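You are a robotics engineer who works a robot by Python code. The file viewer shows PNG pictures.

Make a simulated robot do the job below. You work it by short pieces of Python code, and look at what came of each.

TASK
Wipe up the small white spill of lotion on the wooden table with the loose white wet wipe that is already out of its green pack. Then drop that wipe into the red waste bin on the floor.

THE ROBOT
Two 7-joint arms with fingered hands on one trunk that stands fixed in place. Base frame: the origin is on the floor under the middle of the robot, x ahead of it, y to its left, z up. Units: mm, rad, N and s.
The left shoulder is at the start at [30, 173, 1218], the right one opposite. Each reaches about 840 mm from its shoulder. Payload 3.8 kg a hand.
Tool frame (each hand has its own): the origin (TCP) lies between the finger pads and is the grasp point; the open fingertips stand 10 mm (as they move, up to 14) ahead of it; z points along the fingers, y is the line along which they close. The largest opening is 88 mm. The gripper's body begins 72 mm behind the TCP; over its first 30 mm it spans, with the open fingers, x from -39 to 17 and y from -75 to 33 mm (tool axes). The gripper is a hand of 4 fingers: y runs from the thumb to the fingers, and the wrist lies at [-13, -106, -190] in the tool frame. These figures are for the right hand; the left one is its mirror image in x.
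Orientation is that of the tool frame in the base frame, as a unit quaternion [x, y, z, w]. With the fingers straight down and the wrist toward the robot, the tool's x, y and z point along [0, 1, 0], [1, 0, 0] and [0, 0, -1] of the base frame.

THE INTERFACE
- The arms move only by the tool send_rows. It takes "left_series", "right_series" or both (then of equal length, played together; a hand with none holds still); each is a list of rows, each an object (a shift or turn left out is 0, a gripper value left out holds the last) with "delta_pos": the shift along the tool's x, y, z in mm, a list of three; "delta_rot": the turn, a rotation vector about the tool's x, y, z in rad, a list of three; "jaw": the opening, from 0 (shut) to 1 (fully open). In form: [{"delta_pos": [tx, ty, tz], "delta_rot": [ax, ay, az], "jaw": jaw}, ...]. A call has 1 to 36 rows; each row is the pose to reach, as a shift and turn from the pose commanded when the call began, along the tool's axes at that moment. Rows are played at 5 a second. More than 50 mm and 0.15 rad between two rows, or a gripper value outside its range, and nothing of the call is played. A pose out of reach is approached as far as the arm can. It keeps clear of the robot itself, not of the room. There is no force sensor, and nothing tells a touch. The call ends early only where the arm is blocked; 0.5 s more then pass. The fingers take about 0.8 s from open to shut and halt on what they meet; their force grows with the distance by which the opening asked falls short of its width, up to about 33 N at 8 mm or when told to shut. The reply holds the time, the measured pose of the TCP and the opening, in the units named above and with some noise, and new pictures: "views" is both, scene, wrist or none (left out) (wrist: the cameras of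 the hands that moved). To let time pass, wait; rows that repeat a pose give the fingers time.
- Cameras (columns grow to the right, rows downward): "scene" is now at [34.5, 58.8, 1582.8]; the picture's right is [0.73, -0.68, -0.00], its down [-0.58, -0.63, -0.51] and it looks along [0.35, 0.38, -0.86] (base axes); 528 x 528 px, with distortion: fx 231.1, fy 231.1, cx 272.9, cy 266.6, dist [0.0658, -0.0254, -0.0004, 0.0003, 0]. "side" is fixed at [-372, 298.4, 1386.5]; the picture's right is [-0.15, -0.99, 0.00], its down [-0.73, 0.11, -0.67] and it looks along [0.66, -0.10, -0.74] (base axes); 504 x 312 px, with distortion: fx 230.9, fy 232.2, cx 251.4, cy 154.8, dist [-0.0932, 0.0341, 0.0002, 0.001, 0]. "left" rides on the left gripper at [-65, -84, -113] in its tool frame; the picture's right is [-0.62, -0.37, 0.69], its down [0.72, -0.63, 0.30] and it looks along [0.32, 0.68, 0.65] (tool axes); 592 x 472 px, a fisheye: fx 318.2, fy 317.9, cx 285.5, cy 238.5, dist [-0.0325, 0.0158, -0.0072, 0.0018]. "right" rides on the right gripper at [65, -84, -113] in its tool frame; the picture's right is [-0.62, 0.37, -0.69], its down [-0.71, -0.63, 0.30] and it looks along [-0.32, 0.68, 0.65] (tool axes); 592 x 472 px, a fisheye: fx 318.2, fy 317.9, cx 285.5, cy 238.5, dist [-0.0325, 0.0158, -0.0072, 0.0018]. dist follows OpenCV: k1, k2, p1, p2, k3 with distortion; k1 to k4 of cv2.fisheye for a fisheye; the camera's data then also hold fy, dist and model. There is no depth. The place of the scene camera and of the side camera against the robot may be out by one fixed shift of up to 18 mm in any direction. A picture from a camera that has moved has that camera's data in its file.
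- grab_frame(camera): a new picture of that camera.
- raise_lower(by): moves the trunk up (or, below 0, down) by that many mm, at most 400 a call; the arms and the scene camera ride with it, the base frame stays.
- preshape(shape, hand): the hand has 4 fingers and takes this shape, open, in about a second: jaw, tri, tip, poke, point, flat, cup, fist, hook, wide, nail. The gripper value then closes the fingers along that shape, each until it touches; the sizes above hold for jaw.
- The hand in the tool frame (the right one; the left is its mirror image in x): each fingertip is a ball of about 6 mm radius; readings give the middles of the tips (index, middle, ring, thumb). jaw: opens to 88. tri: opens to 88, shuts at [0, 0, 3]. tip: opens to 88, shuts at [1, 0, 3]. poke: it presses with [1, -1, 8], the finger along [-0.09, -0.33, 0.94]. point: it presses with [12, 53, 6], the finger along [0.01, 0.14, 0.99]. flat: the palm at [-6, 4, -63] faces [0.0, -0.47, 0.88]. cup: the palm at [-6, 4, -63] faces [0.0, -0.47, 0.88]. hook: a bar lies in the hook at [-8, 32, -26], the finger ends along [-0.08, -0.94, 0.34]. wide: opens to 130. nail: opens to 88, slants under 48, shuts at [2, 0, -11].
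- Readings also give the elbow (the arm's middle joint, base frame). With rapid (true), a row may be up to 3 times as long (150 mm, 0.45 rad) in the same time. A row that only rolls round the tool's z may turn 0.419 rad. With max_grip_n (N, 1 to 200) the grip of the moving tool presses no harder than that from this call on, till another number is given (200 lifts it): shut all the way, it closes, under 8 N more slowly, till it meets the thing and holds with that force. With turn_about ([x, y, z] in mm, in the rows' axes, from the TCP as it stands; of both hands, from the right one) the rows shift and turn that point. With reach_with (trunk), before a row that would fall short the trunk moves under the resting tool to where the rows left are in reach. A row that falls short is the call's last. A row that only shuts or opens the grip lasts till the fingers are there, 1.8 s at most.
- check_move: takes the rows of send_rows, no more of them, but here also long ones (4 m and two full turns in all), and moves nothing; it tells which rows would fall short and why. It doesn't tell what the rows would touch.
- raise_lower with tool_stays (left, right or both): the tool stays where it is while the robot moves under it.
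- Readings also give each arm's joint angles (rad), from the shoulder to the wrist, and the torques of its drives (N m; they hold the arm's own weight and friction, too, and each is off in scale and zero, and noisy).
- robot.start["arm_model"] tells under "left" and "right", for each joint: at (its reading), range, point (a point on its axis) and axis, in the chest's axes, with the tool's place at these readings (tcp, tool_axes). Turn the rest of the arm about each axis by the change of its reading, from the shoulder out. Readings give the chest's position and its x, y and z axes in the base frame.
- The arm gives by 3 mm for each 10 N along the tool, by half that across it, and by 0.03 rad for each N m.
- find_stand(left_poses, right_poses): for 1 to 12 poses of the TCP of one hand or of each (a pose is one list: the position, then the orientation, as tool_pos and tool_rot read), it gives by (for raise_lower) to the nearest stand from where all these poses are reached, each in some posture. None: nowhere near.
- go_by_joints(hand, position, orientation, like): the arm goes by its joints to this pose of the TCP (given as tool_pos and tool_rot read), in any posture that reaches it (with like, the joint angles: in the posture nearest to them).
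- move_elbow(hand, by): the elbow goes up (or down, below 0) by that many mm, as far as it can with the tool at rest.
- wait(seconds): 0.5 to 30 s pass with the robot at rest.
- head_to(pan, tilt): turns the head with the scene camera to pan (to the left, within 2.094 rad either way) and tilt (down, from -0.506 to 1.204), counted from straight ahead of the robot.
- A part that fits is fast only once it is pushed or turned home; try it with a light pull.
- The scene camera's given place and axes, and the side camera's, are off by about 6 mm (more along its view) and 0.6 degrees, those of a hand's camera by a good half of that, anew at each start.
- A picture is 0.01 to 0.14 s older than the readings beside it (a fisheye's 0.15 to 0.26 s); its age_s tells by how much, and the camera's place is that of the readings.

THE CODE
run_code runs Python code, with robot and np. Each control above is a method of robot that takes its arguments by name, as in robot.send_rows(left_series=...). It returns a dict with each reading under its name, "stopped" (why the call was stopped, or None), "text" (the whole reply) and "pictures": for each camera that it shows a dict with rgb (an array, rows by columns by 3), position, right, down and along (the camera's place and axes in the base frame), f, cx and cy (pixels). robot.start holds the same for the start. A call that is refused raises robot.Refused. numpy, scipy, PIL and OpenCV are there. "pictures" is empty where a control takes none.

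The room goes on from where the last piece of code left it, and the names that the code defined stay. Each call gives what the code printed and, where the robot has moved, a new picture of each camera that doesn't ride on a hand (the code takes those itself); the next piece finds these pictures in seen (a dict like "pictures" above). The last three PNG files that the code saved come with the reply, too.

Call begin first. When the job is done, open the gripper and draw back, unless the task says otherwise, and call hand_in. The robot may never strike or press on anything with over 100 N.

Request:
begin()

```text
The code runs in /workdir/runs/start0.
clock: 0.0
left_tool_pos: [344.9, 489.2, 957.1]
left_tool_rot: [0.706, 0.708, 0.0, -0.001]
left_width: 87.7
left_shape: jaw
left_fingertips: [[-5.6, 49.0, 2.5], [8.9, 50.1, 2.7], [23.0, 50.4, -0.6], [0.5, -49.6, 0.9]]
left_joint angles: [1.161, 0.511, 0.187, 2.002, 1.52, 0.291, -2.569]
left_joint torques: [-1.78, -13.85, 1.11, -2.29, 0.13, 0.4, 0.1]
left_elbow: [113.3, 422.6, 1409.1]
right_tool_pos: [590.6, -172.9, 956.2]
right_tool_rot: [0.707, 0.707, 0.0, 0.0]
right_width: 87.6
right_shape: jaw
right_fingertips: [[5.0, 48.9, 2.3], [-8.7, 49.8, 2.4], [-22.7, 49.9, 0.1], [-0.3, -50.8, 1.5]]
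right_joint angles: [-0.267, 0.96, -0.48, 1.71, -0.332, -0.133, 0.335]
right_joint torques: [-6.72, -12.18, 0.16, -2.54, 0.1, -0.6, -0.09]
right_elbow: [305.4, -174.2, 1390.3]
trunk travel left (down, up): [-225.0, 365.0]
chest position: [0.7, 0.6, 1217.4]
chest axes: [[1.0, 0.0, -0.0003], [0.0, 1.0, -0.0001], [0.0003, 0.0001, 1.0]]
head pan, tilt: [0.826, 1.033]
at 0 s; pictures: scene, side
```

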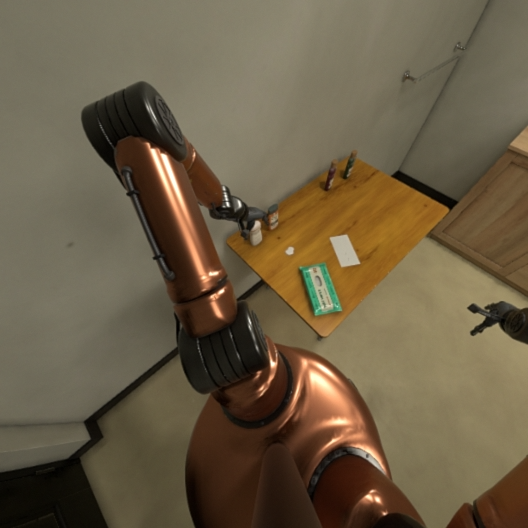

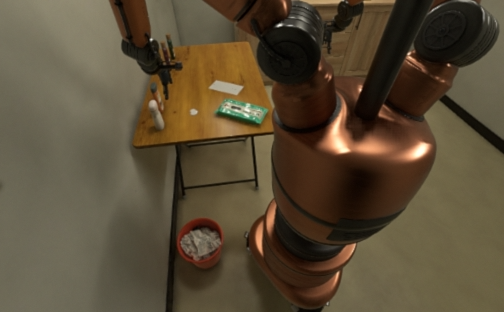

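```python
from PIL import Image
import cv2, pprint
print(robot.start.keys())
for k,v in robot.start['pictures'].items():
    print(k,{a:b for a,b in v.items() if a!='rgb'})
pprint.pprint(robot.start['arm_model'])
def save(p,name,box=None,s=1):
    im=Image.fromarray(p['rgb'])
    if box: im=im.crop(box)
    if s!=1: im=im.resize((int(im.width*s),int(im.height*s)),Image.BICUBIC)
    im.save(name)
S0=robot.start['pictures']['scene']; D0=robot.start['pictures']['side']
save(S0,'a.png',(210,130,460,350),4)
save(D0,'b.png',(110,20,310,290),4)
r=robot.grab_frame(camera='left'); print(r['text']); L0=r['pictures']['left']; save(L0,'c.png',None,2)
print({a:b for a,b in L0.items() if a!='rgb'})
```

```text
dict_keys(['stopped', 'text', 'clock', 'left_tool_pos', 'left_tool_rot', 'left_width', 'left_shape', 'left_fingertips', 'left_joint angles', 'left_joint torques', 'left_elbow', 'right_tool_pos', 'right_tool_rot', 'right_width', 'right_shape', 'right_fingertips', 'right_joint angles', 'right_joint torques', 'right_elbow', 'trunk travel left (down, up)', 'chest position', 'chest axes', 'head pan, tilt', 'pictures', 'arm_model'])
scene {'position': array([  34.5,   58.8, 1582.8]), 'right': array([ 7.350e-01, -6.781e-01, -1.000e-04]), 'down': array([-0.5828, -0.6316, -0.5113]), 'along': array([ 0.3466,  0.3759, -0.8594]), 'f': 231.1, 'cx': 272.9, 'cy': 266.6, 'fy': 231.1, 'dist': array([ 0.0658, -0.0254, -0.0004,  0.0003,  0.    ]), 'model': 'radial', 'age_s': 0.032}
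right {'position': array([ 505.5, -109.5, 1070. ]), 'right': array([ 0.3677, -0.6192,  0.6939]), 'down': array([-0.6292, -0.7151, -0.3047]), 'along': array([ 0.6847, -0.3245, -0.6525]), 'f': 318.2, 'cx': 285.5, 'cy': 238.5, 'fy': 317.9, 'dist': array([-0.0325,  0.0158, -0.0072,  0.0018]), 'model': 'fisheye', 'age_s': 0.229}
left {'position': array([ 261.3,  422.9, 1071. ]), 'right': array([-0.369 , -0.6208, -0.6917]), 'down': array([-0.6318,  0.7133, -0.3031]), 'along': array([ 0.6816,  0.3252, -0.6555]), 'f': 318.2, 'cx': 285.5, 'cy': 238.5, 'fy': 317.9, 'dist': array([-0.0325,  0.0158, -0.0072,  0.0018]), 'model': 'fisheye', 'age_s': 0.2}
side {'position': array([-372. ,  298.4, 1386.5]), 'right': array([-0.1467, -0.9892,  0.    ]), 'down': array([-0.733 ,  0.1087, -0.6715]), 'along': array([ 0.6642, -0.0985, -0.741 ]), 'f': 230.9, 'cx': 251.4, 'cy': 154.8, 'fy': 232.2, 'dist': array([-0.0932,  0.0341,  0.0002,  0.001 ,  0.    ]), 'model': 'radial', 'age_s': 0.044}
{'left': {'at': [1.16117, 0.51191, 0.18605, 2.00189, 1.52053, 0.2906, -2.56895],
          'axis': [[-0.0003, 0.3428, 0.9394],
                   [-0.9173, 0.3741, -0.1367],
                   [-0.1949, -0.721, -0.665],
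                   [-0.8372, 0.4755, -0.2702],
                   [-0.3828, -0.1567, 0.9104],
                   [-0.4322, -0.8406, -0.3265],
                   [-0.6007, -0.0016, 0.7995]],
          'point': [[29.7, 119.1, -148.3],
                    [29.7, 173.3, 0.3],
                    [48.5, 243.0, 64.6],
                    [110.6, 423.6, 190.0],
                    [161.0, 469.3, 114.4],
                    [238.4, 501.0, -69.8],
                    [280.5, 501.1, -125.8]],
          'range': [[-2.25147, 2.25147],
                    [-1.46608, 2.05949],
                    [-2.56563, 2.56563],
                    [0.03491, 2.56563],
                    [-2.86234, 2.86234],
                    [-2.00713, 2.00713],
                    [-3.00197, 3.00197]],
          'slides': [False, False, False, False, False, False, False],
          'tcp': [344.1, 488.7, -259.8],
          'tool_axes': [[-0.0012, 1.0, 0.0011],
                        [1.0, 0.0012, -0.0014],
                        [-0.0014, 0.0011, -1.0]]},
 'right': {'at': [-0.26651,
                  0.95993,
                  -0.47979,
                  1.71042,
                  -0.33231,
                  -0.13317,
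                  0.33493],
           'axis': [[0.0003, 0.343, -0.9393],
                    [-0.2635, 0.9062, 0.3308],
                    [0.79, 0.0059, 0.6131],
                    [0.0218, 0.9991, -0.0377],
                    [0.4968, -0.0435, -0.8668],
                    [-0.2624, 0.9444, -0.1979],
                    [0.6023, 0.0001, -0.7983]],
           'point': [[29.7, -119.4, -148.3],
                     [29.7, -173.6, 0.2],
                     [106.1, -173.0, 59.5],
                     [306.1, -173.2, 169.9],
                     [384.2, -177.4, 105.0],
                     [484.8, -186.2, -70.4],
                     [526.9, -186.2, -126.3]],
           'range': [[-2.25147, 2.25147],
                     [-1.46608, 2.05949],
                     [-2.56563, 2.56563],
                     [0.03491, 2.56563],
                     [-2.86234, 2.86234],
                     [-2.00713, 2.00713],
                     [-3.00197, 3.00197]],
           'slides': [False, False, False, False, False, False, False],
           'tcp': [590.8, -173.6, -260.2],
           'tool_axes': [[0.0, 1.0, 0.0001],
                         [1.0, 0.0, 0.0005],
                         [0.0005, 0.0001, -1.0]]}}
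taken
{'position': array([ 261.3,  422.9, 1071. ]), 'right': array([-0.369 , -0.6208, -0.6917]), 'down': array([-0.6318,  0.7133, -0.3031]), 'along': array([ 0.6816,  0.3252, -0.6555]), 'f': 318.2, 'cx': 285.5, 'cy': 238.5, 'fy': 317.9, 'dist': array([-0.0325,  0.0158, -0.0072,  0.0018]), 'model': 'fisheye', 'age_s': 0.2}
at 0 s; pictures: a.png, b.png, c.png
```

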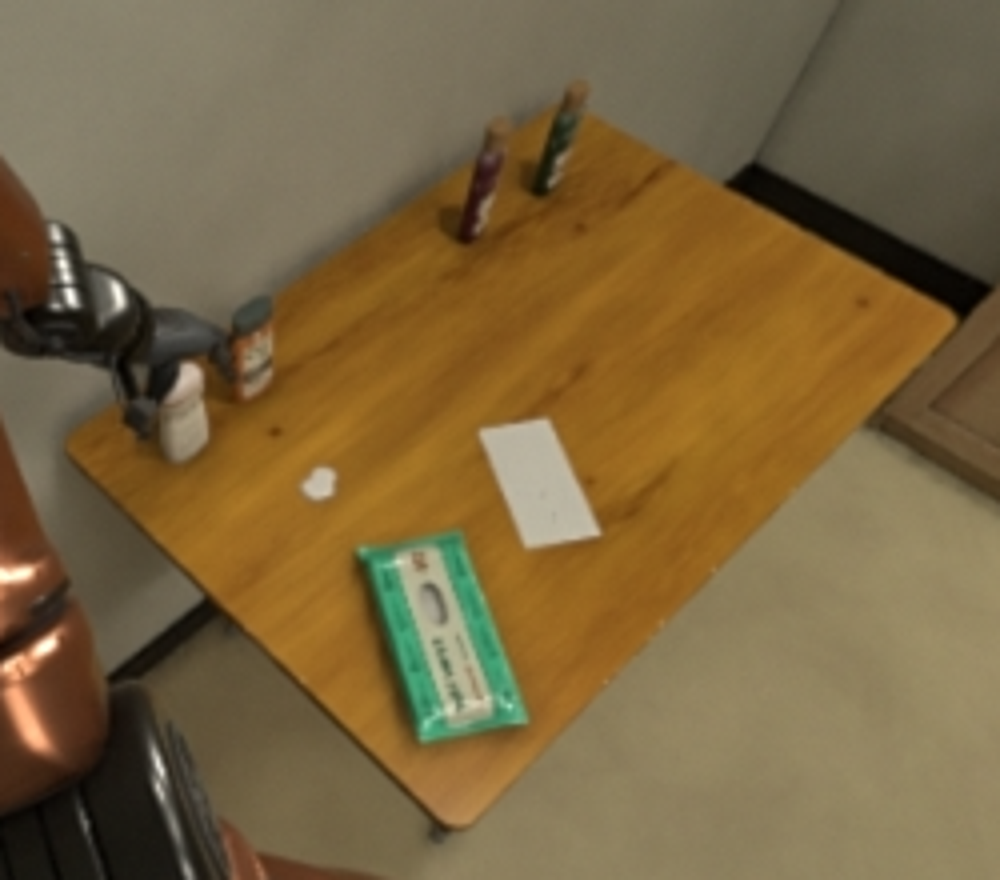

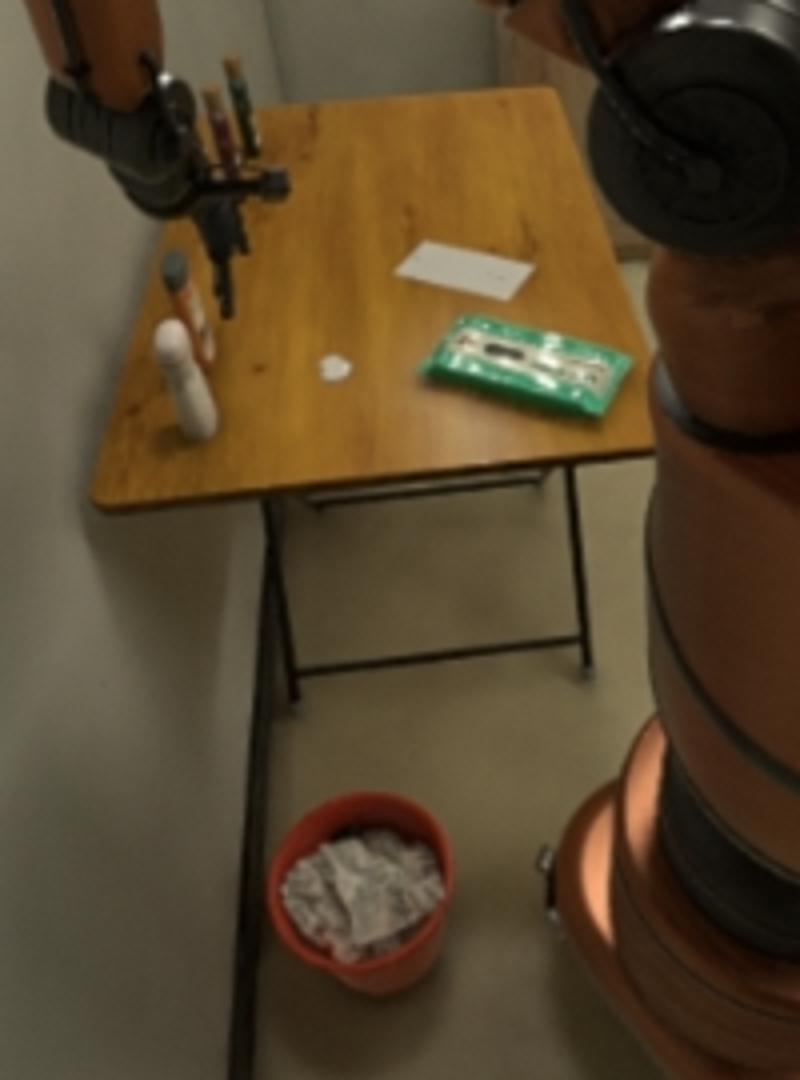

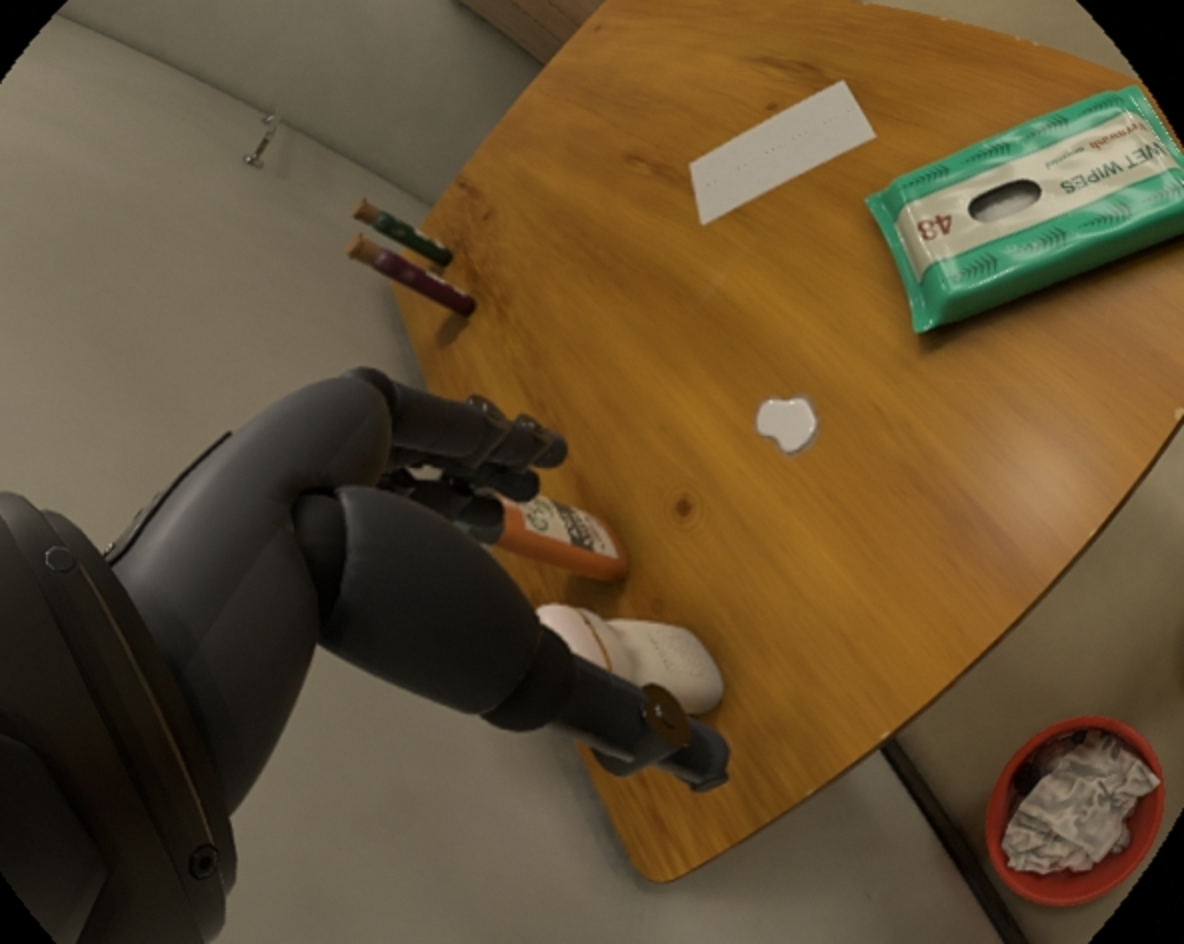

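```python
from scipy.spatial.transform import Rotation as Rot
np.set_printoptions(precision=3,suppress=True)
def K(p): return np.array([[p['f'],0,p['cx']],[0,p.get('fy',p['f']),p['cy']],[0,0,1.]])
def Rc(p): return np.array([p['right'],p['down'],p['along']]).T
def ray(p,u,v):
    pt=np.array([[[u,v]]],float)
    if p['model']=='fisheye':
        x=(u-p['cx'])/p['f']; y=(v-p['cy'])/p['fy']; td=np.hypot(x,y); th=td; k=p['dist']
        for i in range(30): th=td/(1+k[0]*th**2+k[1]*th**4+k[2]*th**6+k[3]*th**8)
        d=np.array([np.sin(th)*x/td,np.sin(th)*y/td,np.cos(th)])
    else:
        n=cv2.undistortPointsIter(pt,K(p),np.array(p['dist']),None,None,(3,100,1e-9))[0,0]
        d=np.array([n[0],n[1],1.])
    d=Rc(p)@d
    return np.array(p['position']),d/np.linalg.norm(d)
def proj(p,X):
    X=np.atleast_2d(np.array(X,float)); c=(X-p['position'])@Rc(p)
    if p['model']=='fisheye':
        r=np.hypot(c[:,0],c[:,1]); th=np.arctan2(r,c[:,2]); k=p['dist']
        td=th*(1+k[0]*th**2+k[1]*th**4+k[2]*th**6+k[3]*th**8)
        return np.c_[p['cx']+p['f']*td*c[:,0]/r,p['cy']+p['fy']*td*c[:,1]/r]
    return cv2.projectPoints(c,np.zeros(3),np.zeros(3),K(p),np.array(p['dist']))[0][:,0]
def tri(obs):
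    A=np.zeros((3,3));b=np.zeros(3);rs=[ray(*o) for o in obs]
    for o,d in rs:
        M=np.eye(3)-np.outer(d,d);A+=M;b+=M@o
    X=np.linalg.solve(A,b)
    return X,[round(float(np.linalg.norm(np.cross(X-o,d))),1) for o,d in rs]
def onz(p,u,v,z):
    o,d=ray(p,u,v); return o+d*(z-o[2])/d[2]
s=lambda u,v:(S0,210+(u+.5)/4-.5,130+(v+.5)/4-.5)
d=lambda u,v:(D0,110+(u+.5)/4-.5,20+(v+.5)/4-.5)
l=lambda u,v:(L0,(u+.5)/2-.5,(v+.5)/2-.5)
F={'spill':[s(319,484),d(335,367),l(788,423)],
'w1':[s(479,430),d(394,272),l(702,225)],
'w2':[s(548,418),d(427,240),l(689,164)],
'w3':[s(602,536),d(537,265),l(843,81)],
'w4':[s(527,549),d(508,301),l(876,136)],
'knot':[s(276,431),d(259,368),l(684,507)],
'corner':[s(66,445),d(94,503),l(655,880)],
'bin':[d(361,880),l(1075,811)],
'pack1':[s(357,550),d(420,370),l(917,331)],
'pack2':[s(460,533),d(466,316),l(866,199)],
}
for k,o in F.items(): print(k,*tri(o), tri([o[0],o[-1]]))
```

```text
spill [474.328 432.545 763.741] [4.8, 3.2, 4.4] (array([482.826, 436.775, 747.097]), [2.7, 2.7])
w1 [658.349 364.484 762.203] [5.6, 4.7, 4.6] (array([664.292, 365.863, 752.909]), [3.8, 3.8])
w2 [727.441 322.161 762.861] [5.4, 5.6, 5.5] (array([732.653, 323.842, 754.788]), [4.1, 4.1])
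w3 [649.843 187.59  758.481] [6.5, 6.6, 5.5] (array([653.094, 188.097, 750.777]), [4.5, 4.5])
w4 [580.601 230.201 757.116] [5.7, 4.3, 4.2] (array([583.161, 230.328, 750.857]), [4.1, 4.1])
knot [488.084 515.777 763.879] [4.2, 2.2, 2.9] (array([497.821, 522.312, 747.068]), [2.5, 2.5])
corner [307.71  663.695 756.385] [4.3, 2.6, 1.8] (array([309.484, 669.143, 747.023]), [2.9, 2.9])
bin [126.948 493.742 224.321] [0.1, 0.1] (array([126.948, 493.742, 224.321]), [0.1, 0.1])
pack1 [443.742 342.43  770.859] [5.2, 5.6, 6.0] (array([447.71 , 345.252, 760.272]), [3.9, 3.9])
pack2 [537.488 285.559 769.571] [5.6, 6.1, 6.0] (array([540.985, 287.471, 761.214]), [4.3, 4.3])
at 0 s; pictures: none, as the robot has not moved
```

```python
def Ryaw(yaw,tilt=0,roll=0):
    R0=np.array([[0,1,0],[1,0,0],[0,0,-1.]]).T
    return Rot.from_euler('z',yaw,degrees=True).as_matrix()@R0@Rot.from_euler('x',tilt,degrees=True).as_matrix()@Rot.from_euler('y',roll,degrees=True).as_matrix()
last=robot.start
CMD={'p':np.array(last['left_tool_pos'],float),'R':Rot.from_quat(last['left_tool_rot']).as_matrix()}
def mkrows(way,step=30,rstep=0.1):
    p0,R0=CMD['p'],CMD['R']; rows=[]; poses=[]; pp,RR=p0,R0
    for w in way:
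        p=np.array(w[0],float); R=w[1] if w[1] is not None else RR; jaw=w[2] if len(w)>2 else None
        rv=Rot.from_matrix(RR.T@R).as_rotvec()
        n=max(1,int(np.ceil(max(np.linalg.norm(p-pp)/step,np.linalg.norm(rv)/rstep)-1e-6)))
        for i in range(1,n+1):
            pi=pp+(p-pp)*i/n; Ri=RR@Rot.from_rotvec(rv*i/n).as_matrix()
            row={'delta_pos':(R0.T@(pi-p0)).tolist(),'delta_rot':Rot.from_matrix(R0.T@Ri).as_rotvec().tolist()}
            if jaw is not None: row['jaw']=jaw
            rows.append(row); poses.append((pi,Ri))
        pp,RR=p,R
    return rows,poses
def show(r):
    print('t',r['clock'],'stopped',r['stopped'],'pos',r['left_tool_pos'],'cmd',CMD['p'],'rot err',Rot.from_matrix(Rot.from_quat(r['left_tool_rot']).as_matrix()@CMD['R'].T).as_rotvec(),'w',r['left_width'])
    print(' q',r['left_joint angles'],'tau',r['left_joint torques'],'elbow',r['left_elbow'],'chest',r['chest position'])
def go(way,step=30,rstep=0.1,quiet=False,**kw):
    global last
    rows,poses=mkrows(way,step,rstep)
    assert len(rows)<=36,len(rows)
    r=robot.send_rows(left_series=rows,**kw); last=r
    CMD['p'],CMD['R']=poses[-1]
    if r['stopped'] or np.linalg.norm(np.array(r['left_tool_pos'])-CMD['p'])>8: print('!!',r['text'])
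    if not quiet: show(r)
    return r
def chk(way,step=100,rstep=0.3):
    rows,poses=mkrows(way,step,rstep)
    r=robot.check_move(left_series=rows); print(r['text'])
def cam(name='left'): return robot.grab_frame(camera=name)['pictures'][name]
chk([([620,290,900],Ryaw(0)),([655,276,860],Ryaw(59)),([655,276,755],Ryaw(59)),([655,276,860],Ryaw(59)),([480,435,860],Ryaw(59)),([480,435,755],Ryaw(59))])
chk([([620,290,900],Ryaw(0)),([655,276,860],Ryaw(-31)),([655,276,755],Ryaw(-31)),([655,276,860],Ryaw(-31)),([480,435,860],Ryaw(-31)),([480,435,755],Ryaw(-31))])
```

```text
every row is in reach
left fingertips at the last pose, as now bent (base frame): [[509.0, 474.0, 754.0], [497.0, 482.0, 753.0], [485.0, 489.0, 756.0], [453.0, 391.0, 755.0]]
left hand would fall short: row 8 (row 8: the arm is stretched; short by 6.0 mm and 0.0 rad; another posture of the arm reaches the last pose; with reach_with the robot looks for a place from which the rows are in reach)
left fingertips at the last pose, as now bent (base frame): [[519.0, 405.0, 754.0], [527.0, 416.0, 753.0], [534.0, 428.0, 756.0], [436.0, 460.0, 755.0]]
at 0 s; pictures: scene, side
```

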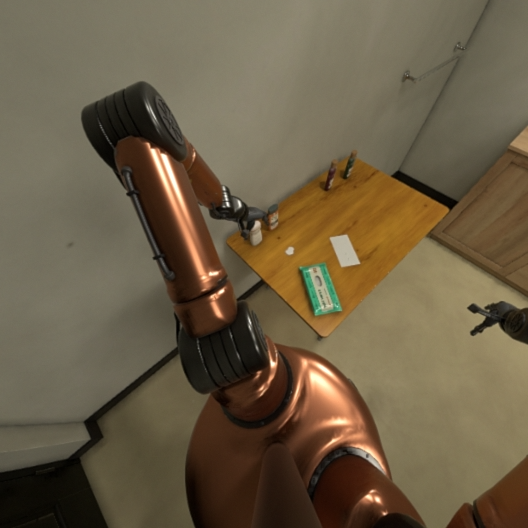

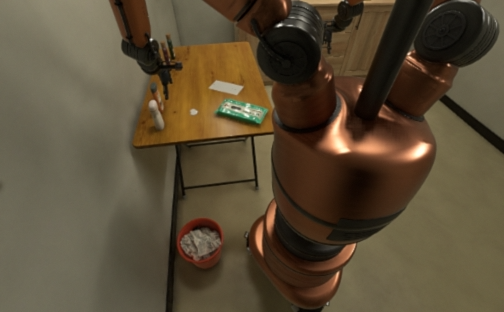

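```python
V=[L0]
go([([470,380,950],Ryaw(0))]); robot.wait(seconds=0.5); V.append(cam())
go([([560,330,880],Ryaw(25))]); robot.wait(seconds=0.5); V.append(cam())
go([([650,275,860],Ryaw(59))]); robot.wait(seconds=0.5); V.append(cam())
for i,n in zip((1,2,3),'abc'): save(V[i],n+'.png',None,2)
```

```text
t 1.7 stopped None pos [469.7, 380.2, 951.2] cmd [470. 380. 950.] rot err [0.001 0.004 0.003] w 87.7
 q [0.384, 0.658, -0.281, 1.953, 2.208, 0.305, -2.796] tau [-3.1, -13.54, 0.19, -2.51, 0.12, 0.44, 0.05] elbow [234.7, 340.5, 1404.5] chest [0.7, 0.7, 1217.5]
t 3.9 stopped None pos [559.3, 328.7, 881.4] cmd [560. 330. 880.] rot err [ 0.002  0.003 -0.002] w 87.7
 q [-0.138, 1.161, -0.728, 1.667, 2.794, 0.278, -2.412] tau [-5.45, -14.61, -3.23, -2.47, 0.19, 0.44, 0.05] elbow [338.9, 189.2, 1323.9] chest [-0.1, -0.7, 1219.9]
t 6.0 stopped None pos [650.2, 274.3, 860.2] cmd [650. 275. 860.] rot err [0.001 0.002 0.001] w 87.7
 q [-0.204, 1.496, -0.77, 0.991, 2.777, -0.503, -1.653] tau [-5.8, -15.96, -3.19, -3.7, -0.07, 0.16, 0.07] elbow [350.7, 138.3, 1233.7] chest [0.1, -1.0, 1219.3]
at 6 s; pictures: scene, side, a.png, b.png, c.png
```

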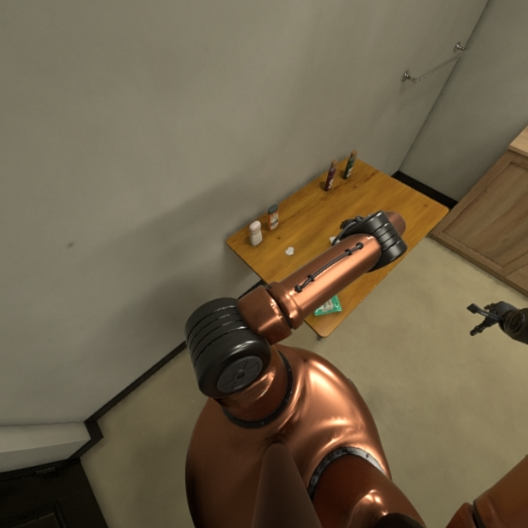

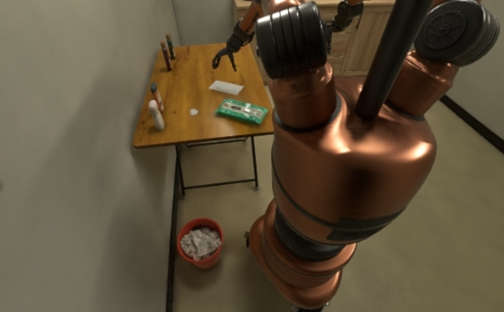

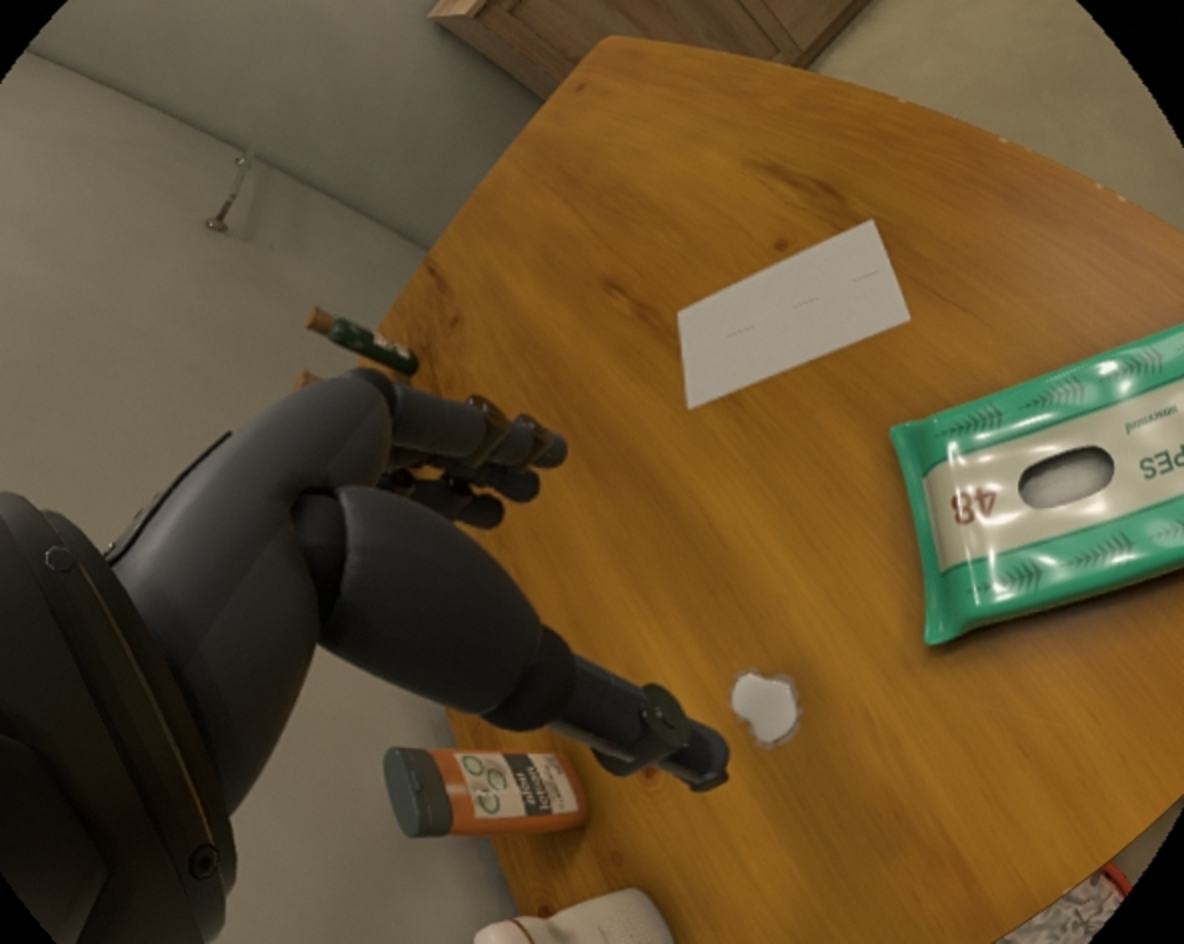

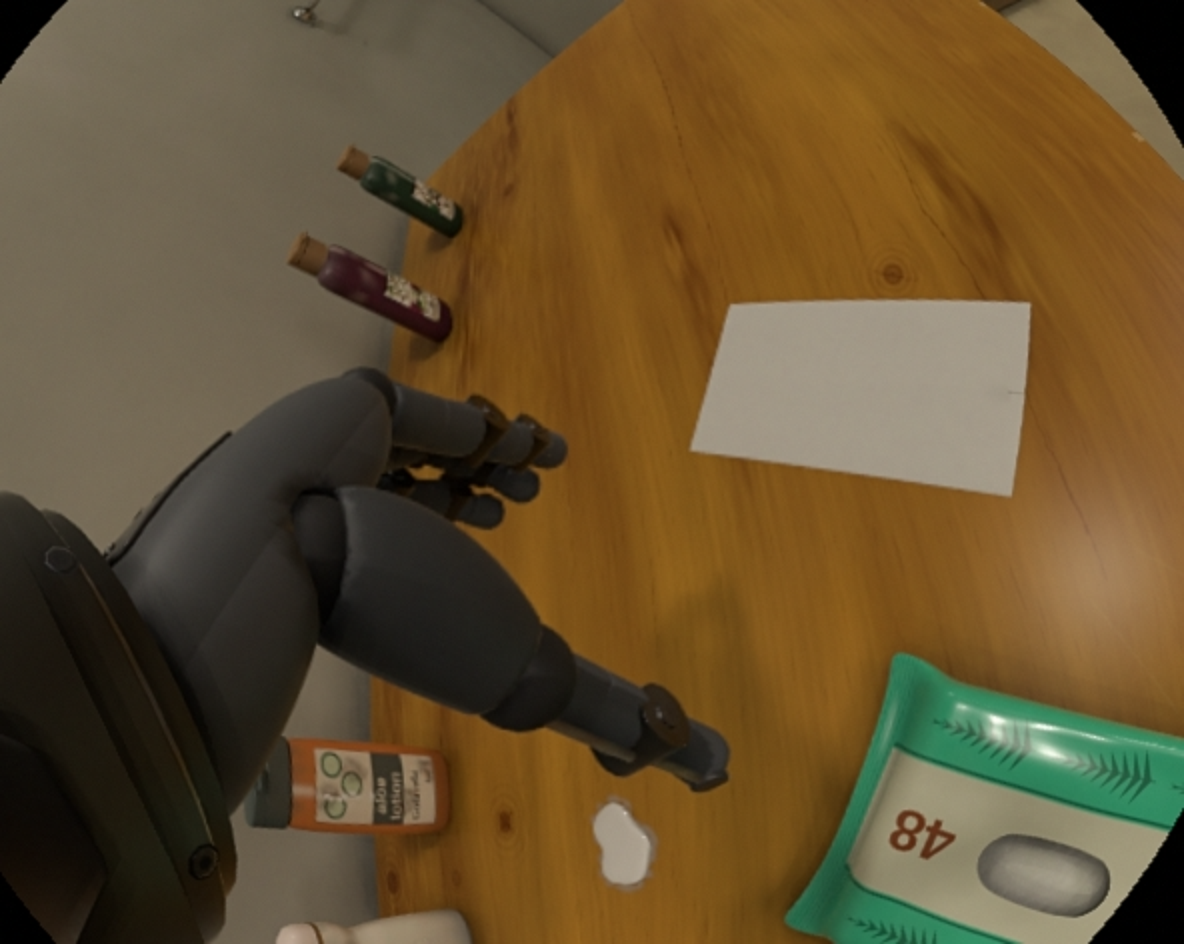

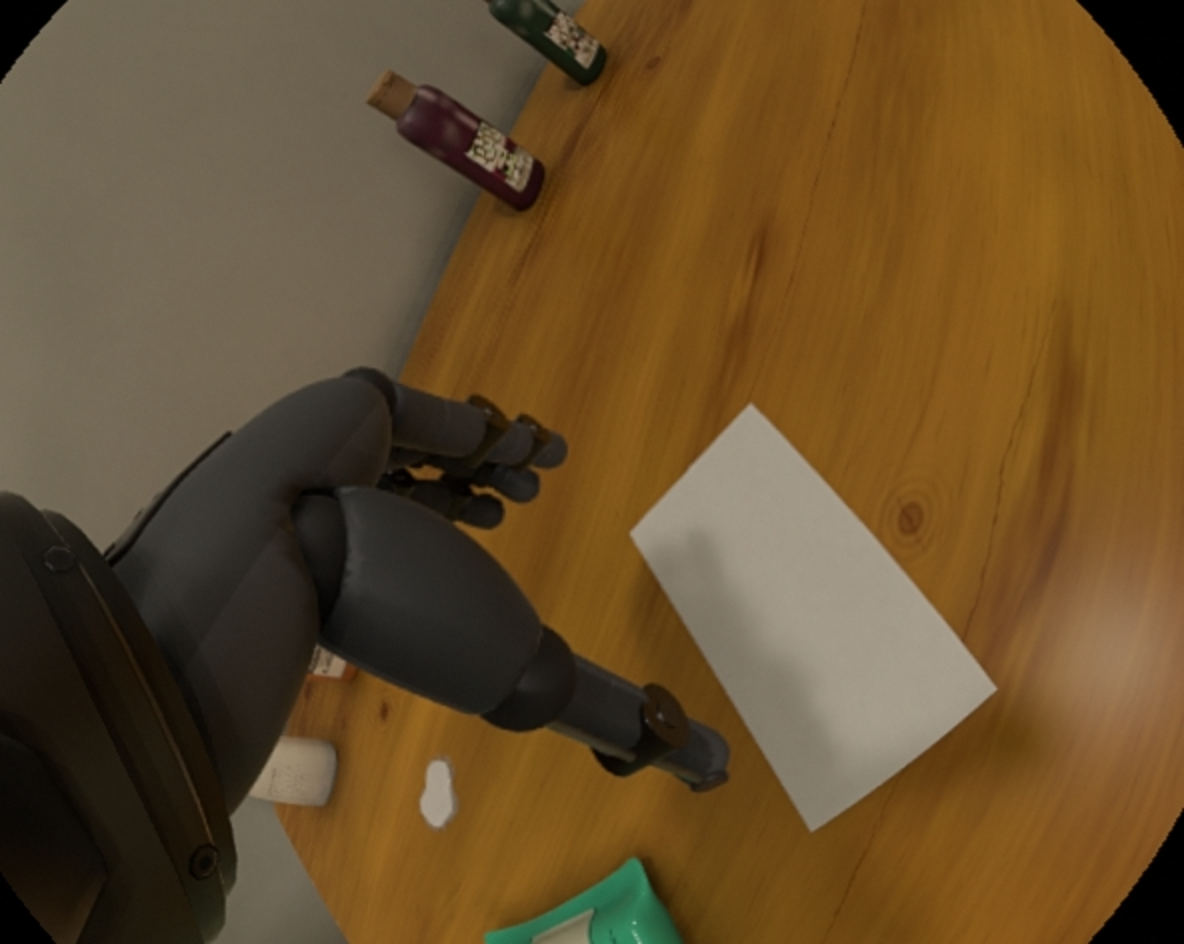

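```python
v=lambda i,u,w:(V[i],(u+.5)/2-.5,(w+.5)/2-.5)
F2={'w1':[v(0,702,225),v(1,688,409),v(2,691,450),v(3,630,535)],
'w2':[v(0,689,164),v(1,678,313),v(2,731,304),v(3,751,402)],
'w3':[v(0,843,81),v(1,873,219),v(2,1030,303),v(3,997,689)],
'w4':[v(0,876,136),v(1,910,319),v(2,1011,495),v(3,812,831)],
'knot':[v(0,684,507),v(2,506,822),v(3,384,711)],
'knot2':[v(0,772,106),v(1,781,244),v(2,892,273),v(3,910,518)],
'spill':[v(0,788,423),v(1,767,706),v(2,624,845),v(3,439,795)],
'pack2':[v(0,866,199),v(1,891,430),v(2,898,655),v(3,635,858)],
}
P={}
for k,o in F2.items():
    P[k],e=tri(o); print(k,P[k],e)
print(proj(V[3],[CMD['p']+CMD['R']@np.array(t) for t in last['left_fingertips']])*2+.5)
```

```text
w1 [668.699 367.103 753.127] [0.6, 0.6, 1.2, 1.0]
w2 [739.833 324.479 753.155] [0.9, 0.8, 1.2, 0.6]
w3 [656.458 189.074 753.507] [0.8, 1.0, 0.7, 0.5]
w4 [586.602 231.791 752.934] [0.2, 0.7, 0.8, 0.6]
knot [498.128 522.652 750.447] [0.3, 0.8, 0.7]
knot2 [703.881 239.096 754.663] [0.3, 0.5, 0.6, 0.3]
spill [483.77 437.53 749.65] [0.4, 1.2, 1.3, 0.6]
pack2 [543.035 289.691 764.573] [0.4, 1.1, 0.9, 0.9]
[[547.276 453.188]
 [517.616 485.917]
 [482.773 514.452]
 [690.213 759.192]]
at 6 s; pictures: none, as the robot has not moved
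```

```python
R59=Ryaw(58.6)
for j in (0.8,0.65,0.5,0.35,0.2,0.1,0.0,0.7):
    r=go([(CMD['p'],None,j)]*2,quiet=True)
    print(j,r['left_width'],r['left_fingertips'],r['left_tool_pos'],r['left_joint torques'])
    if j==0: save(cam(),'a.png',None,2)
```

```text
0.8 69.2 [[-5.2, 39.0, 4.0], [9.4, 40.2, 2.8], [22.3, 42.3, 0.2], [-0.5, -38.8, 3.0]] [649.0, 274.2, 860.7] [-5.89, -17.2, -3.36, -3.66, -0.17, 0.07, 0.1]
0.65 57.2 [[-5.0, 34.1, 3.0], [9.2, 33.7, 3.0], [22.9, 34.9, 0.1], [0.5, -33.4, 3.3]] [649.0, 274.2, 860.6] [-5.73, -17.25, -3.37, -3.61, -0.17, 0.06, 0.11]
0.5 43.1 [[-4.4, 28.4, 2.5], [9.0, 28.1, 2.5], [22.9, 29.0, 0.1], [0.5, -27.5, 2.9]] [649.0, 274.2, 860.6] [-5.78, -17.28, -3.4, -3.54, -0.15, 0.06, 0.1]
0.35 31.9 [[-5.2, 20.5, 2.9], [9.2, 21.0, 4.2], [23.4, 22.1, 0.3], [0.6, -21.8, 2.3]] [649.0, 274.2, 860.6] [-5.76, -17.27, -3.38, -3.6, -0.16, 0.04, 0.1]
0.2 14.6 [[-4.7, 15.2, 2.6], [8.9, 13.7, 4.0], [22.9, 15.0, 0.1], [-0.3, -14.7, 3.6]] [649.0, 274.2, 860.6] [-5.84, -17.27, -3.44, -3.58, -0.15, 0.06, 0.1]
0.1 9.5 [[-4.6, 10.3, 2.9], [9.5, 10.6, 2.9], [23.3, 11.4, 0.1], [0.2, -9.3, 2.1]] [649.0, 274.2, 860.6] [-5.83, -17.28, -3.37, -3.57, -0.15, 0.07, 0.1]
0.0 0.0 [[-2.4, 5.4, 2.8], [10.3, 1.4, 2.1], [22.1, 1.9, -0.4], [2.0, 2.1, 0.5]] [649.1, 274.2, 860.7] [-5.86, -17.32, -3.38, -3.54, -0.15, 0.03, 0.11]
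0.7 62.7 [[-4.6, 37.0, 3.4], [9.1, 36.7, 2.8], [23.2, 37.0, 0.4], [-0.4, -36.1, 3.5]] [649.0, 274.2, 860.6] [-5.87, -17.34, -3.41, -3.63, -0.17, 0.05, 0.1]
at 16 s; pictures: scene, side, a.png
```

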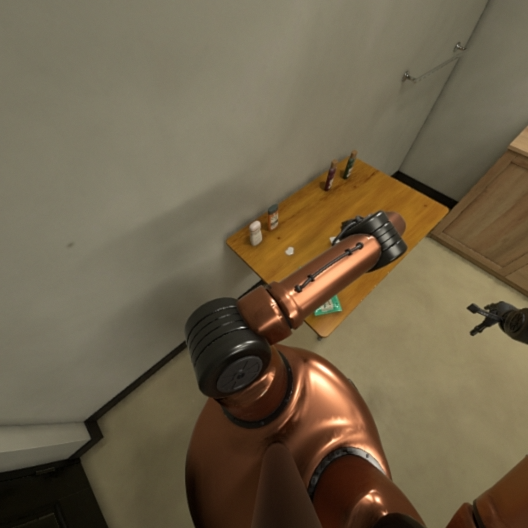

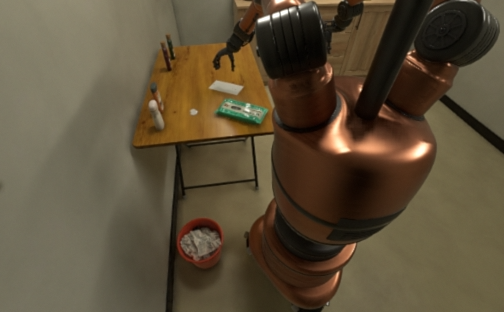

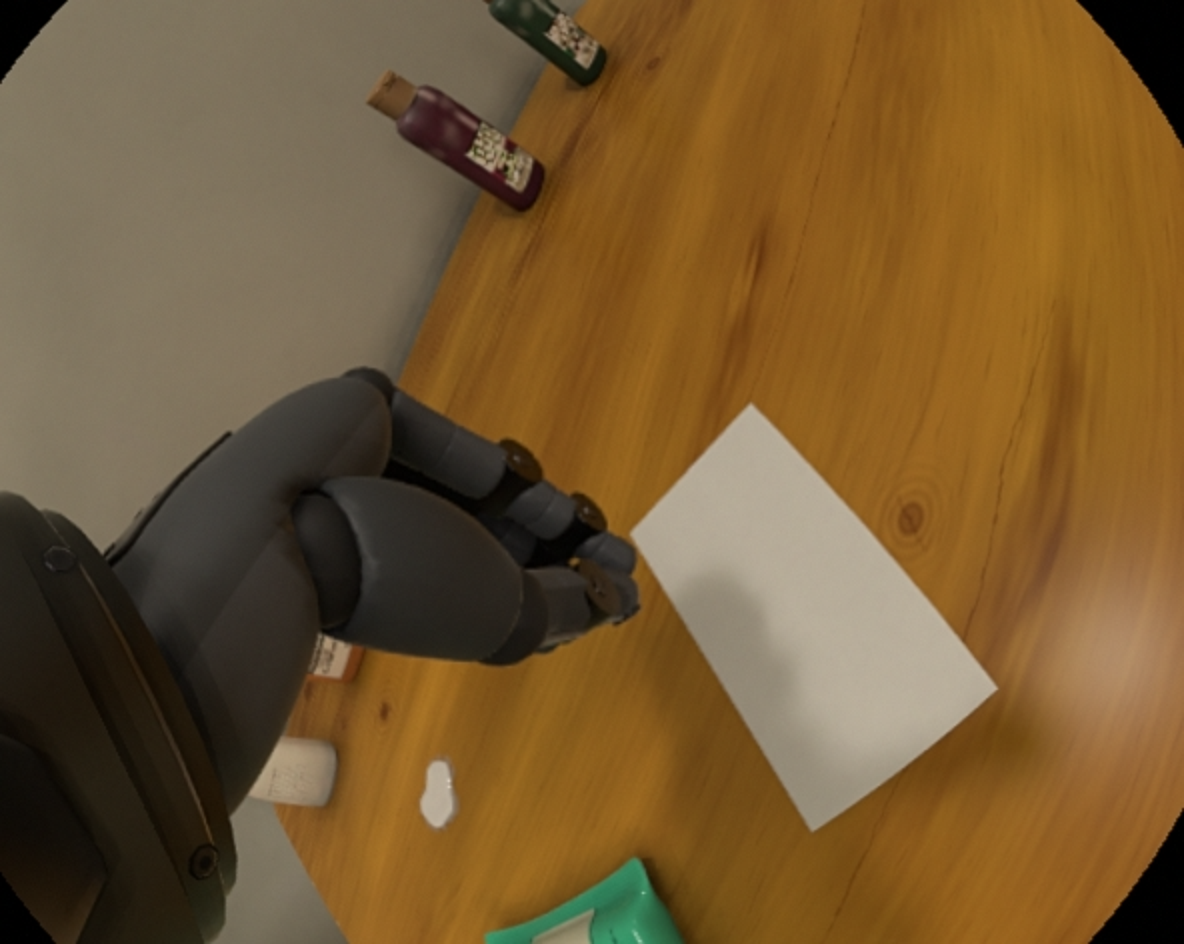

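```python
for n,o in dict(nr=s(455,828),fr=s(958,318),fl=s(570,102),nl=s(66,445)).items(): print(n,onz(*o,750))
r=robot.raise_lower(by=-80,tool_stays='left'); show(r); print(r['right_tool_pos'])
CMD['p']=np.array(r['left_tool_pos']); CMD['R']=Rot.from_quat(r['left_tool_rot']).as_matrix()
C=np.mean([P[k] for k in ('w1','w2','w3','w4')],0)
G=C-4*R59[:,0]
go([([G[0],G[1],800],R59,0.68)]);
go([([G[0],G[1],775],R59,0.68)],step=10); robot.wait(seconds=0.5)
V.append(cam()); save(V[-1],'a.png',None,2)
```

```text
nr [306.279  91.065 750.   ]
fr [1200.044   89.044  750.   ]
fl [1206.403  661.056  750.   ]
nl [307.341 663.43  750.   ]
t 17.9 stopped None pos [648.8, 273.8, 861.0] cmd [650. 275. 860.] rot err [-0.001  0.002 -0.002] w 62.7
 q [-0.286, 1.304, -0.759, 1.136, 2.759, -0.539, -1.721] tau [-5.33, -16.22, -3.35, -4.19, -0.18, 0.12, 0.14] elbow [340.3, 133.3, 1219.8] chest [0.4, -0.2, 1139.0]
[592.5, -172.0, 878.2]
t 19.0 stopped None pos [666.5, 277.3, 798.3] cmd [666.312 276.028 800.   ] rot err [-0.001  0.002  0.005] w 61.0
 q [-0.119, 1.459, -0.607, 0.878, 2.574, -0.611, -1.609] tau [-5.82, -17.6, -2.37, -4.11, -0.14, 0.09, 0.08] elbow [354.8, 159.9, 1155.4] chest [0.2, 0.4, 1141.4]
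t 20.1 stopped None pos [667.4, 275.8, 774.0] cmd [666.312 276.028 775.   ] rot err [-0.001  0.002  0.005] w 61.0
 q [-0.075, 1.511, -0.562, 0.813, 2.508, -0.621, -1.567] tau [-6.03, -18.26, -2.42, -3.96, -0.18, 0.1, 0.08] elbow [351.4, 165.1, 1131.5] chest [0.4, 0.5, 1141.1]
at 21 s; pictures: scene, side, a.png
```

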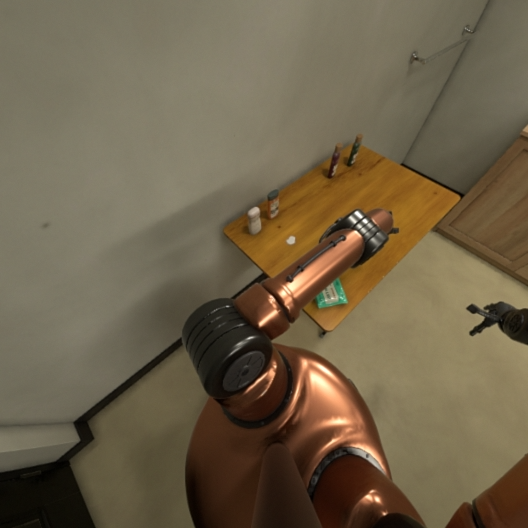

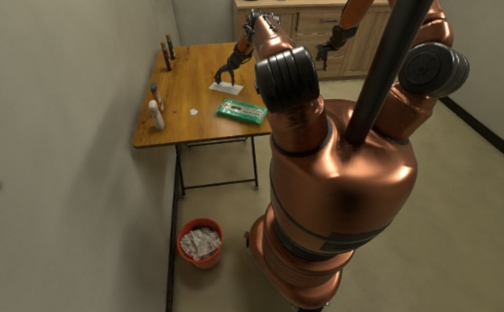

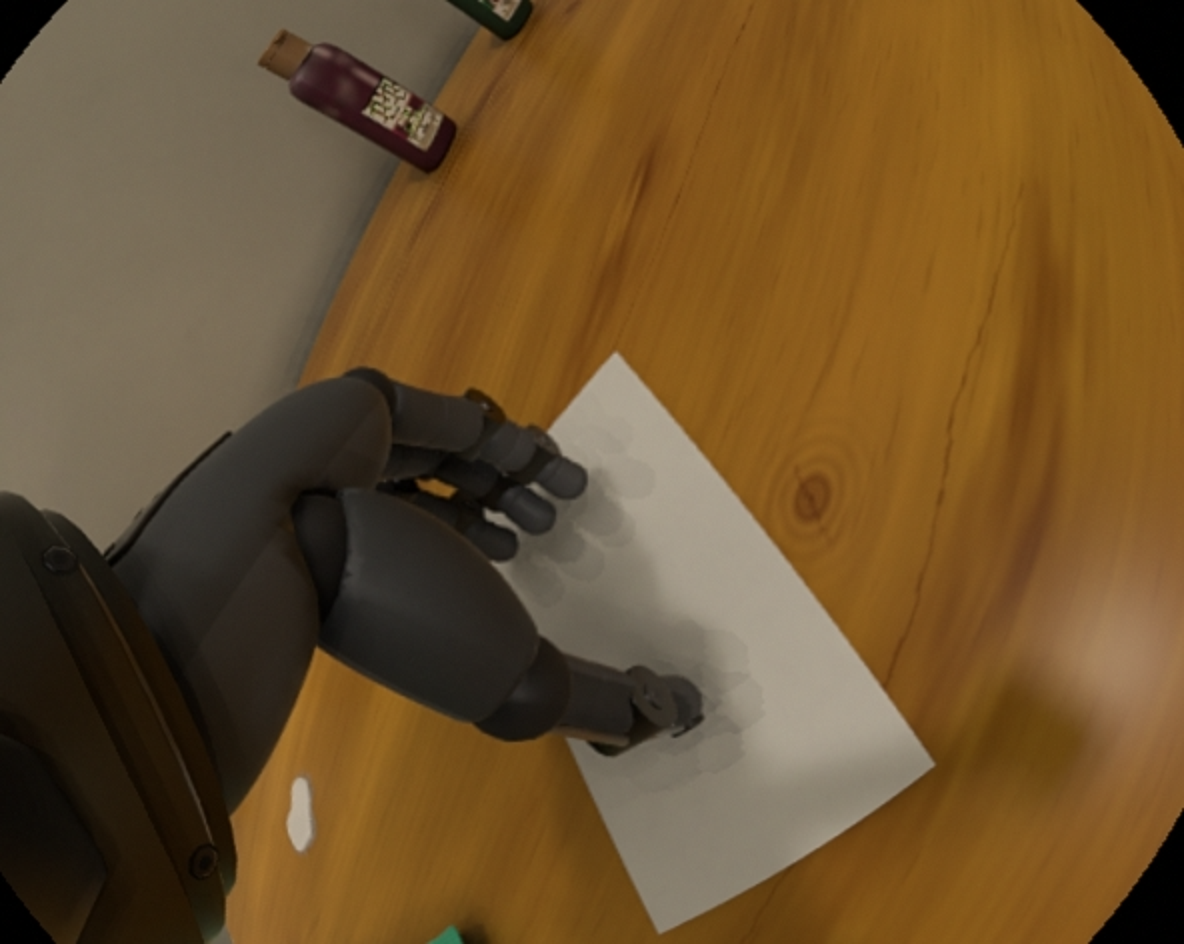

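```python
for k,o in dict(w2=(616,351),w3=(935,765),w4=(660,934),knot2=(813,498)).items():
    F2[k].append(v(4,*o)); print(k,*tri(F2[k]),tri(F2[k][-2:]))
def brief(r): print('cmd z %.1f'%CMD['p'][2],r['left_tool_pos'],r['left_width'],r['left_joint torques'],r['left_fingertips'])
for z in (770,767,765,763.5,762,760.5):
    r=go([([G[0],G[1],z],R59)]*2,quiet=True); brief(r)
save(cam(),'a.png',None,2)
```

```text
w2 [739.276 324.366 753.261] [1.2, 0.7, 1.4, 0.1, 1.3] (array([739.506, 326.112, 750.812]), [0.5, 0.5])
w3 [656.505 189.209 753.537] [0.7, 1.1, 0.8, 0.4, 0.6] (array([656.276, 189.953, 750.995]), [0.2, 0.2])
w4 [586.825 231.778 752.588] [0.3, 0.7, 0.7, 0.8, 0.5] (array([585.431, 233.254, 749.687]), [0.1, 0.1])
knot2 [703.76  238.977 754.576] [0.4, 0.3, 0.8, 0.4, 0.8] (array([704.579, 241.268, 748.951]), [0.3, 0.3])
cmd z 770.0 [665.4, 275.0, 768.9] 61.0 [-6.28, -18.32, -2.12, -3.95, -0.22, 0.04, 0.11] [[-4.3, 36.4, 3.2], [9.1, 36.7, 2.8], [22.8, 36.2, 0.9], [-0.2, -35.8, 3.3]]
cmd z 767.0 [666.4, 275.8, 764.8] 61.0 [-5.78, -17.57, -1.88, -4.44, -0.21, -0.02, 0.08] [[-4.3, 36.4, 3.2], [9.1, 36.7, 2.8], [22.8, 36.2, 0.9], [-0.2, -35.8, 3.3]]
cmd z 765.0 [667.8, 276.5, 764.1] 61.0 [-5.84, -17.61, -1.85, -4.38, -0.21, -0.07, 0.08] [[-4.3, 36.4, 3.2], [9.1, 36.7, 2.8], [22.8, 36.2, 0.9], [-0.2, -35.8, 3.3]]
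cmd z 763.5 [666.8, 276.6, 762.5] 61.0 [-5.82, -17.71, -1.91, -4.54, -0.24, 0.03, 0.13] [[-4.3, 36.4, 3.2], [9.1, 36.7, 2.8], [22.8, 36.2, 0.9], [-0.2, -35.8, 3.3]]
cmd z 762.0 [667.0, 275.8, 761.2] 61.0 [-5.67, -17.54, -1.73, -4.43, -0.16, -0.07, 0.05] [[-4.3, 36.4, 3.2], [9.1, 36.7, 2.8], [22.8, 36.2, 0.9], [-0.2, -35.8, 3.3]]
cmd z 760.5 [668.0, 277.2, 761.6] 61.0 [-6.1, -17.15, -2.1, -3.79, -0.15, 0.06, 0.14] [[-4.3, 36.4, 3.2], [9.1, 36.7, 2.8], [22.8, 36.2, 0.9], [-0.2, -35.8, 3.3]]
at 24 s; pictures: scene, side, a.png
```

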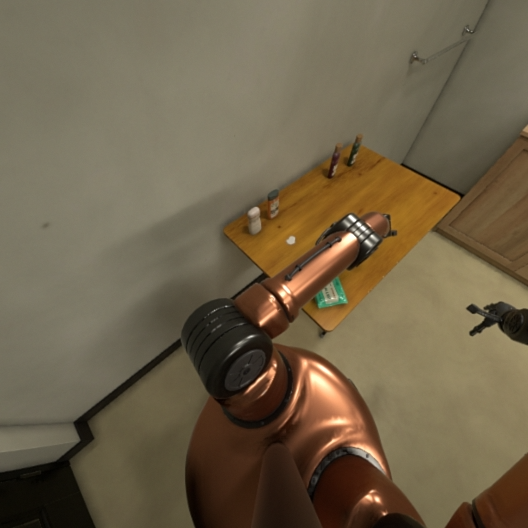

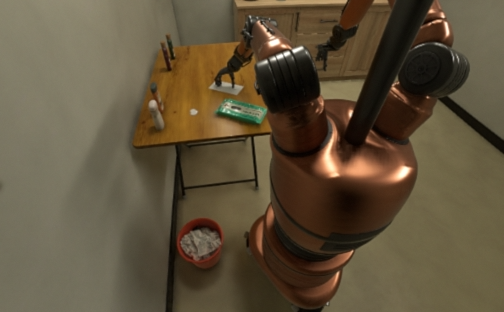

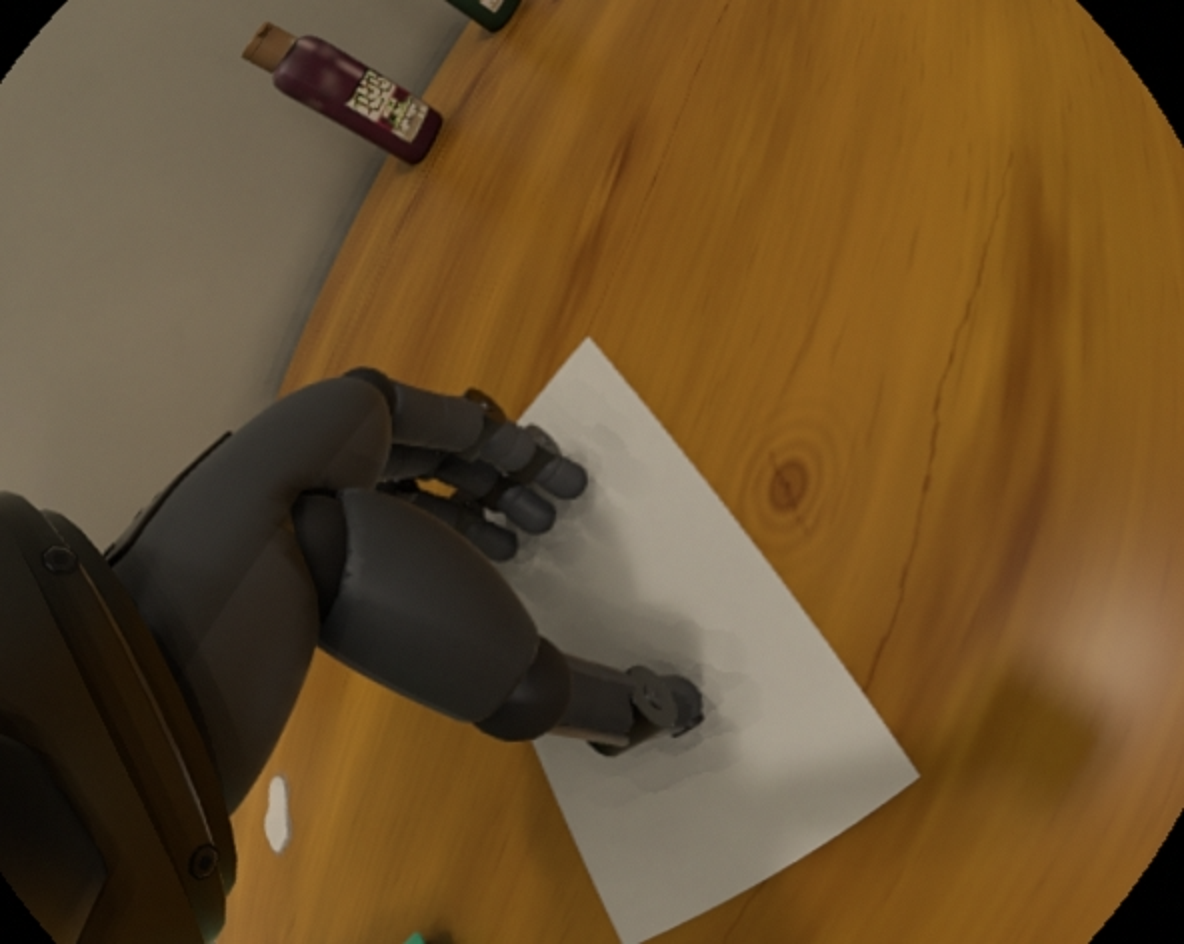

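```python
for z in (759.3,758,756.8):
    r=go([([G[0],G[1],z],R59)]*2,quiet=True); brief(r)
    if r['left_joint torques'][1]>-13: break
save(cam(),'a.png',(200,120,500,420),3)
```

```text
cmd z 759.3 [668.3, 277.3, 761.2] 61.0 [-5.72, -16.26, -1.64, -3.58, -0.06, 0.08, 0.14] [[-4.3, 36.4, 3.2], [9.1, 36.7, 2.8], [22.8, 36.2, 0.9], [-0.2, -35.8, 3.3]]
cmd z 758.0 [667.0, 276.1, 759.7] 57.5 [-5.66, -15.42, -1.47, -3.33, 0.04, 0.19, 0.15] [[-4.3, 36.4, 3.2], [8.8, 35.3, 2.4], [22.8, 36.2, 0.9], [0.2, -37.0, 2.3]]
cmd z 756.8 [667.3, 276.2, 759.9] 61.5 [-4.95, -13.92, -0.66, -2.43, 0.28, 0.3, 0.12] [[-4.3, 36.4, 3.2], [8.8, 35.3, 2.4], [22.8, 36.2, 0.9], [-0.4, -36.7, 2.1]]
at 26 s; pictures: scene, side, a.png
```

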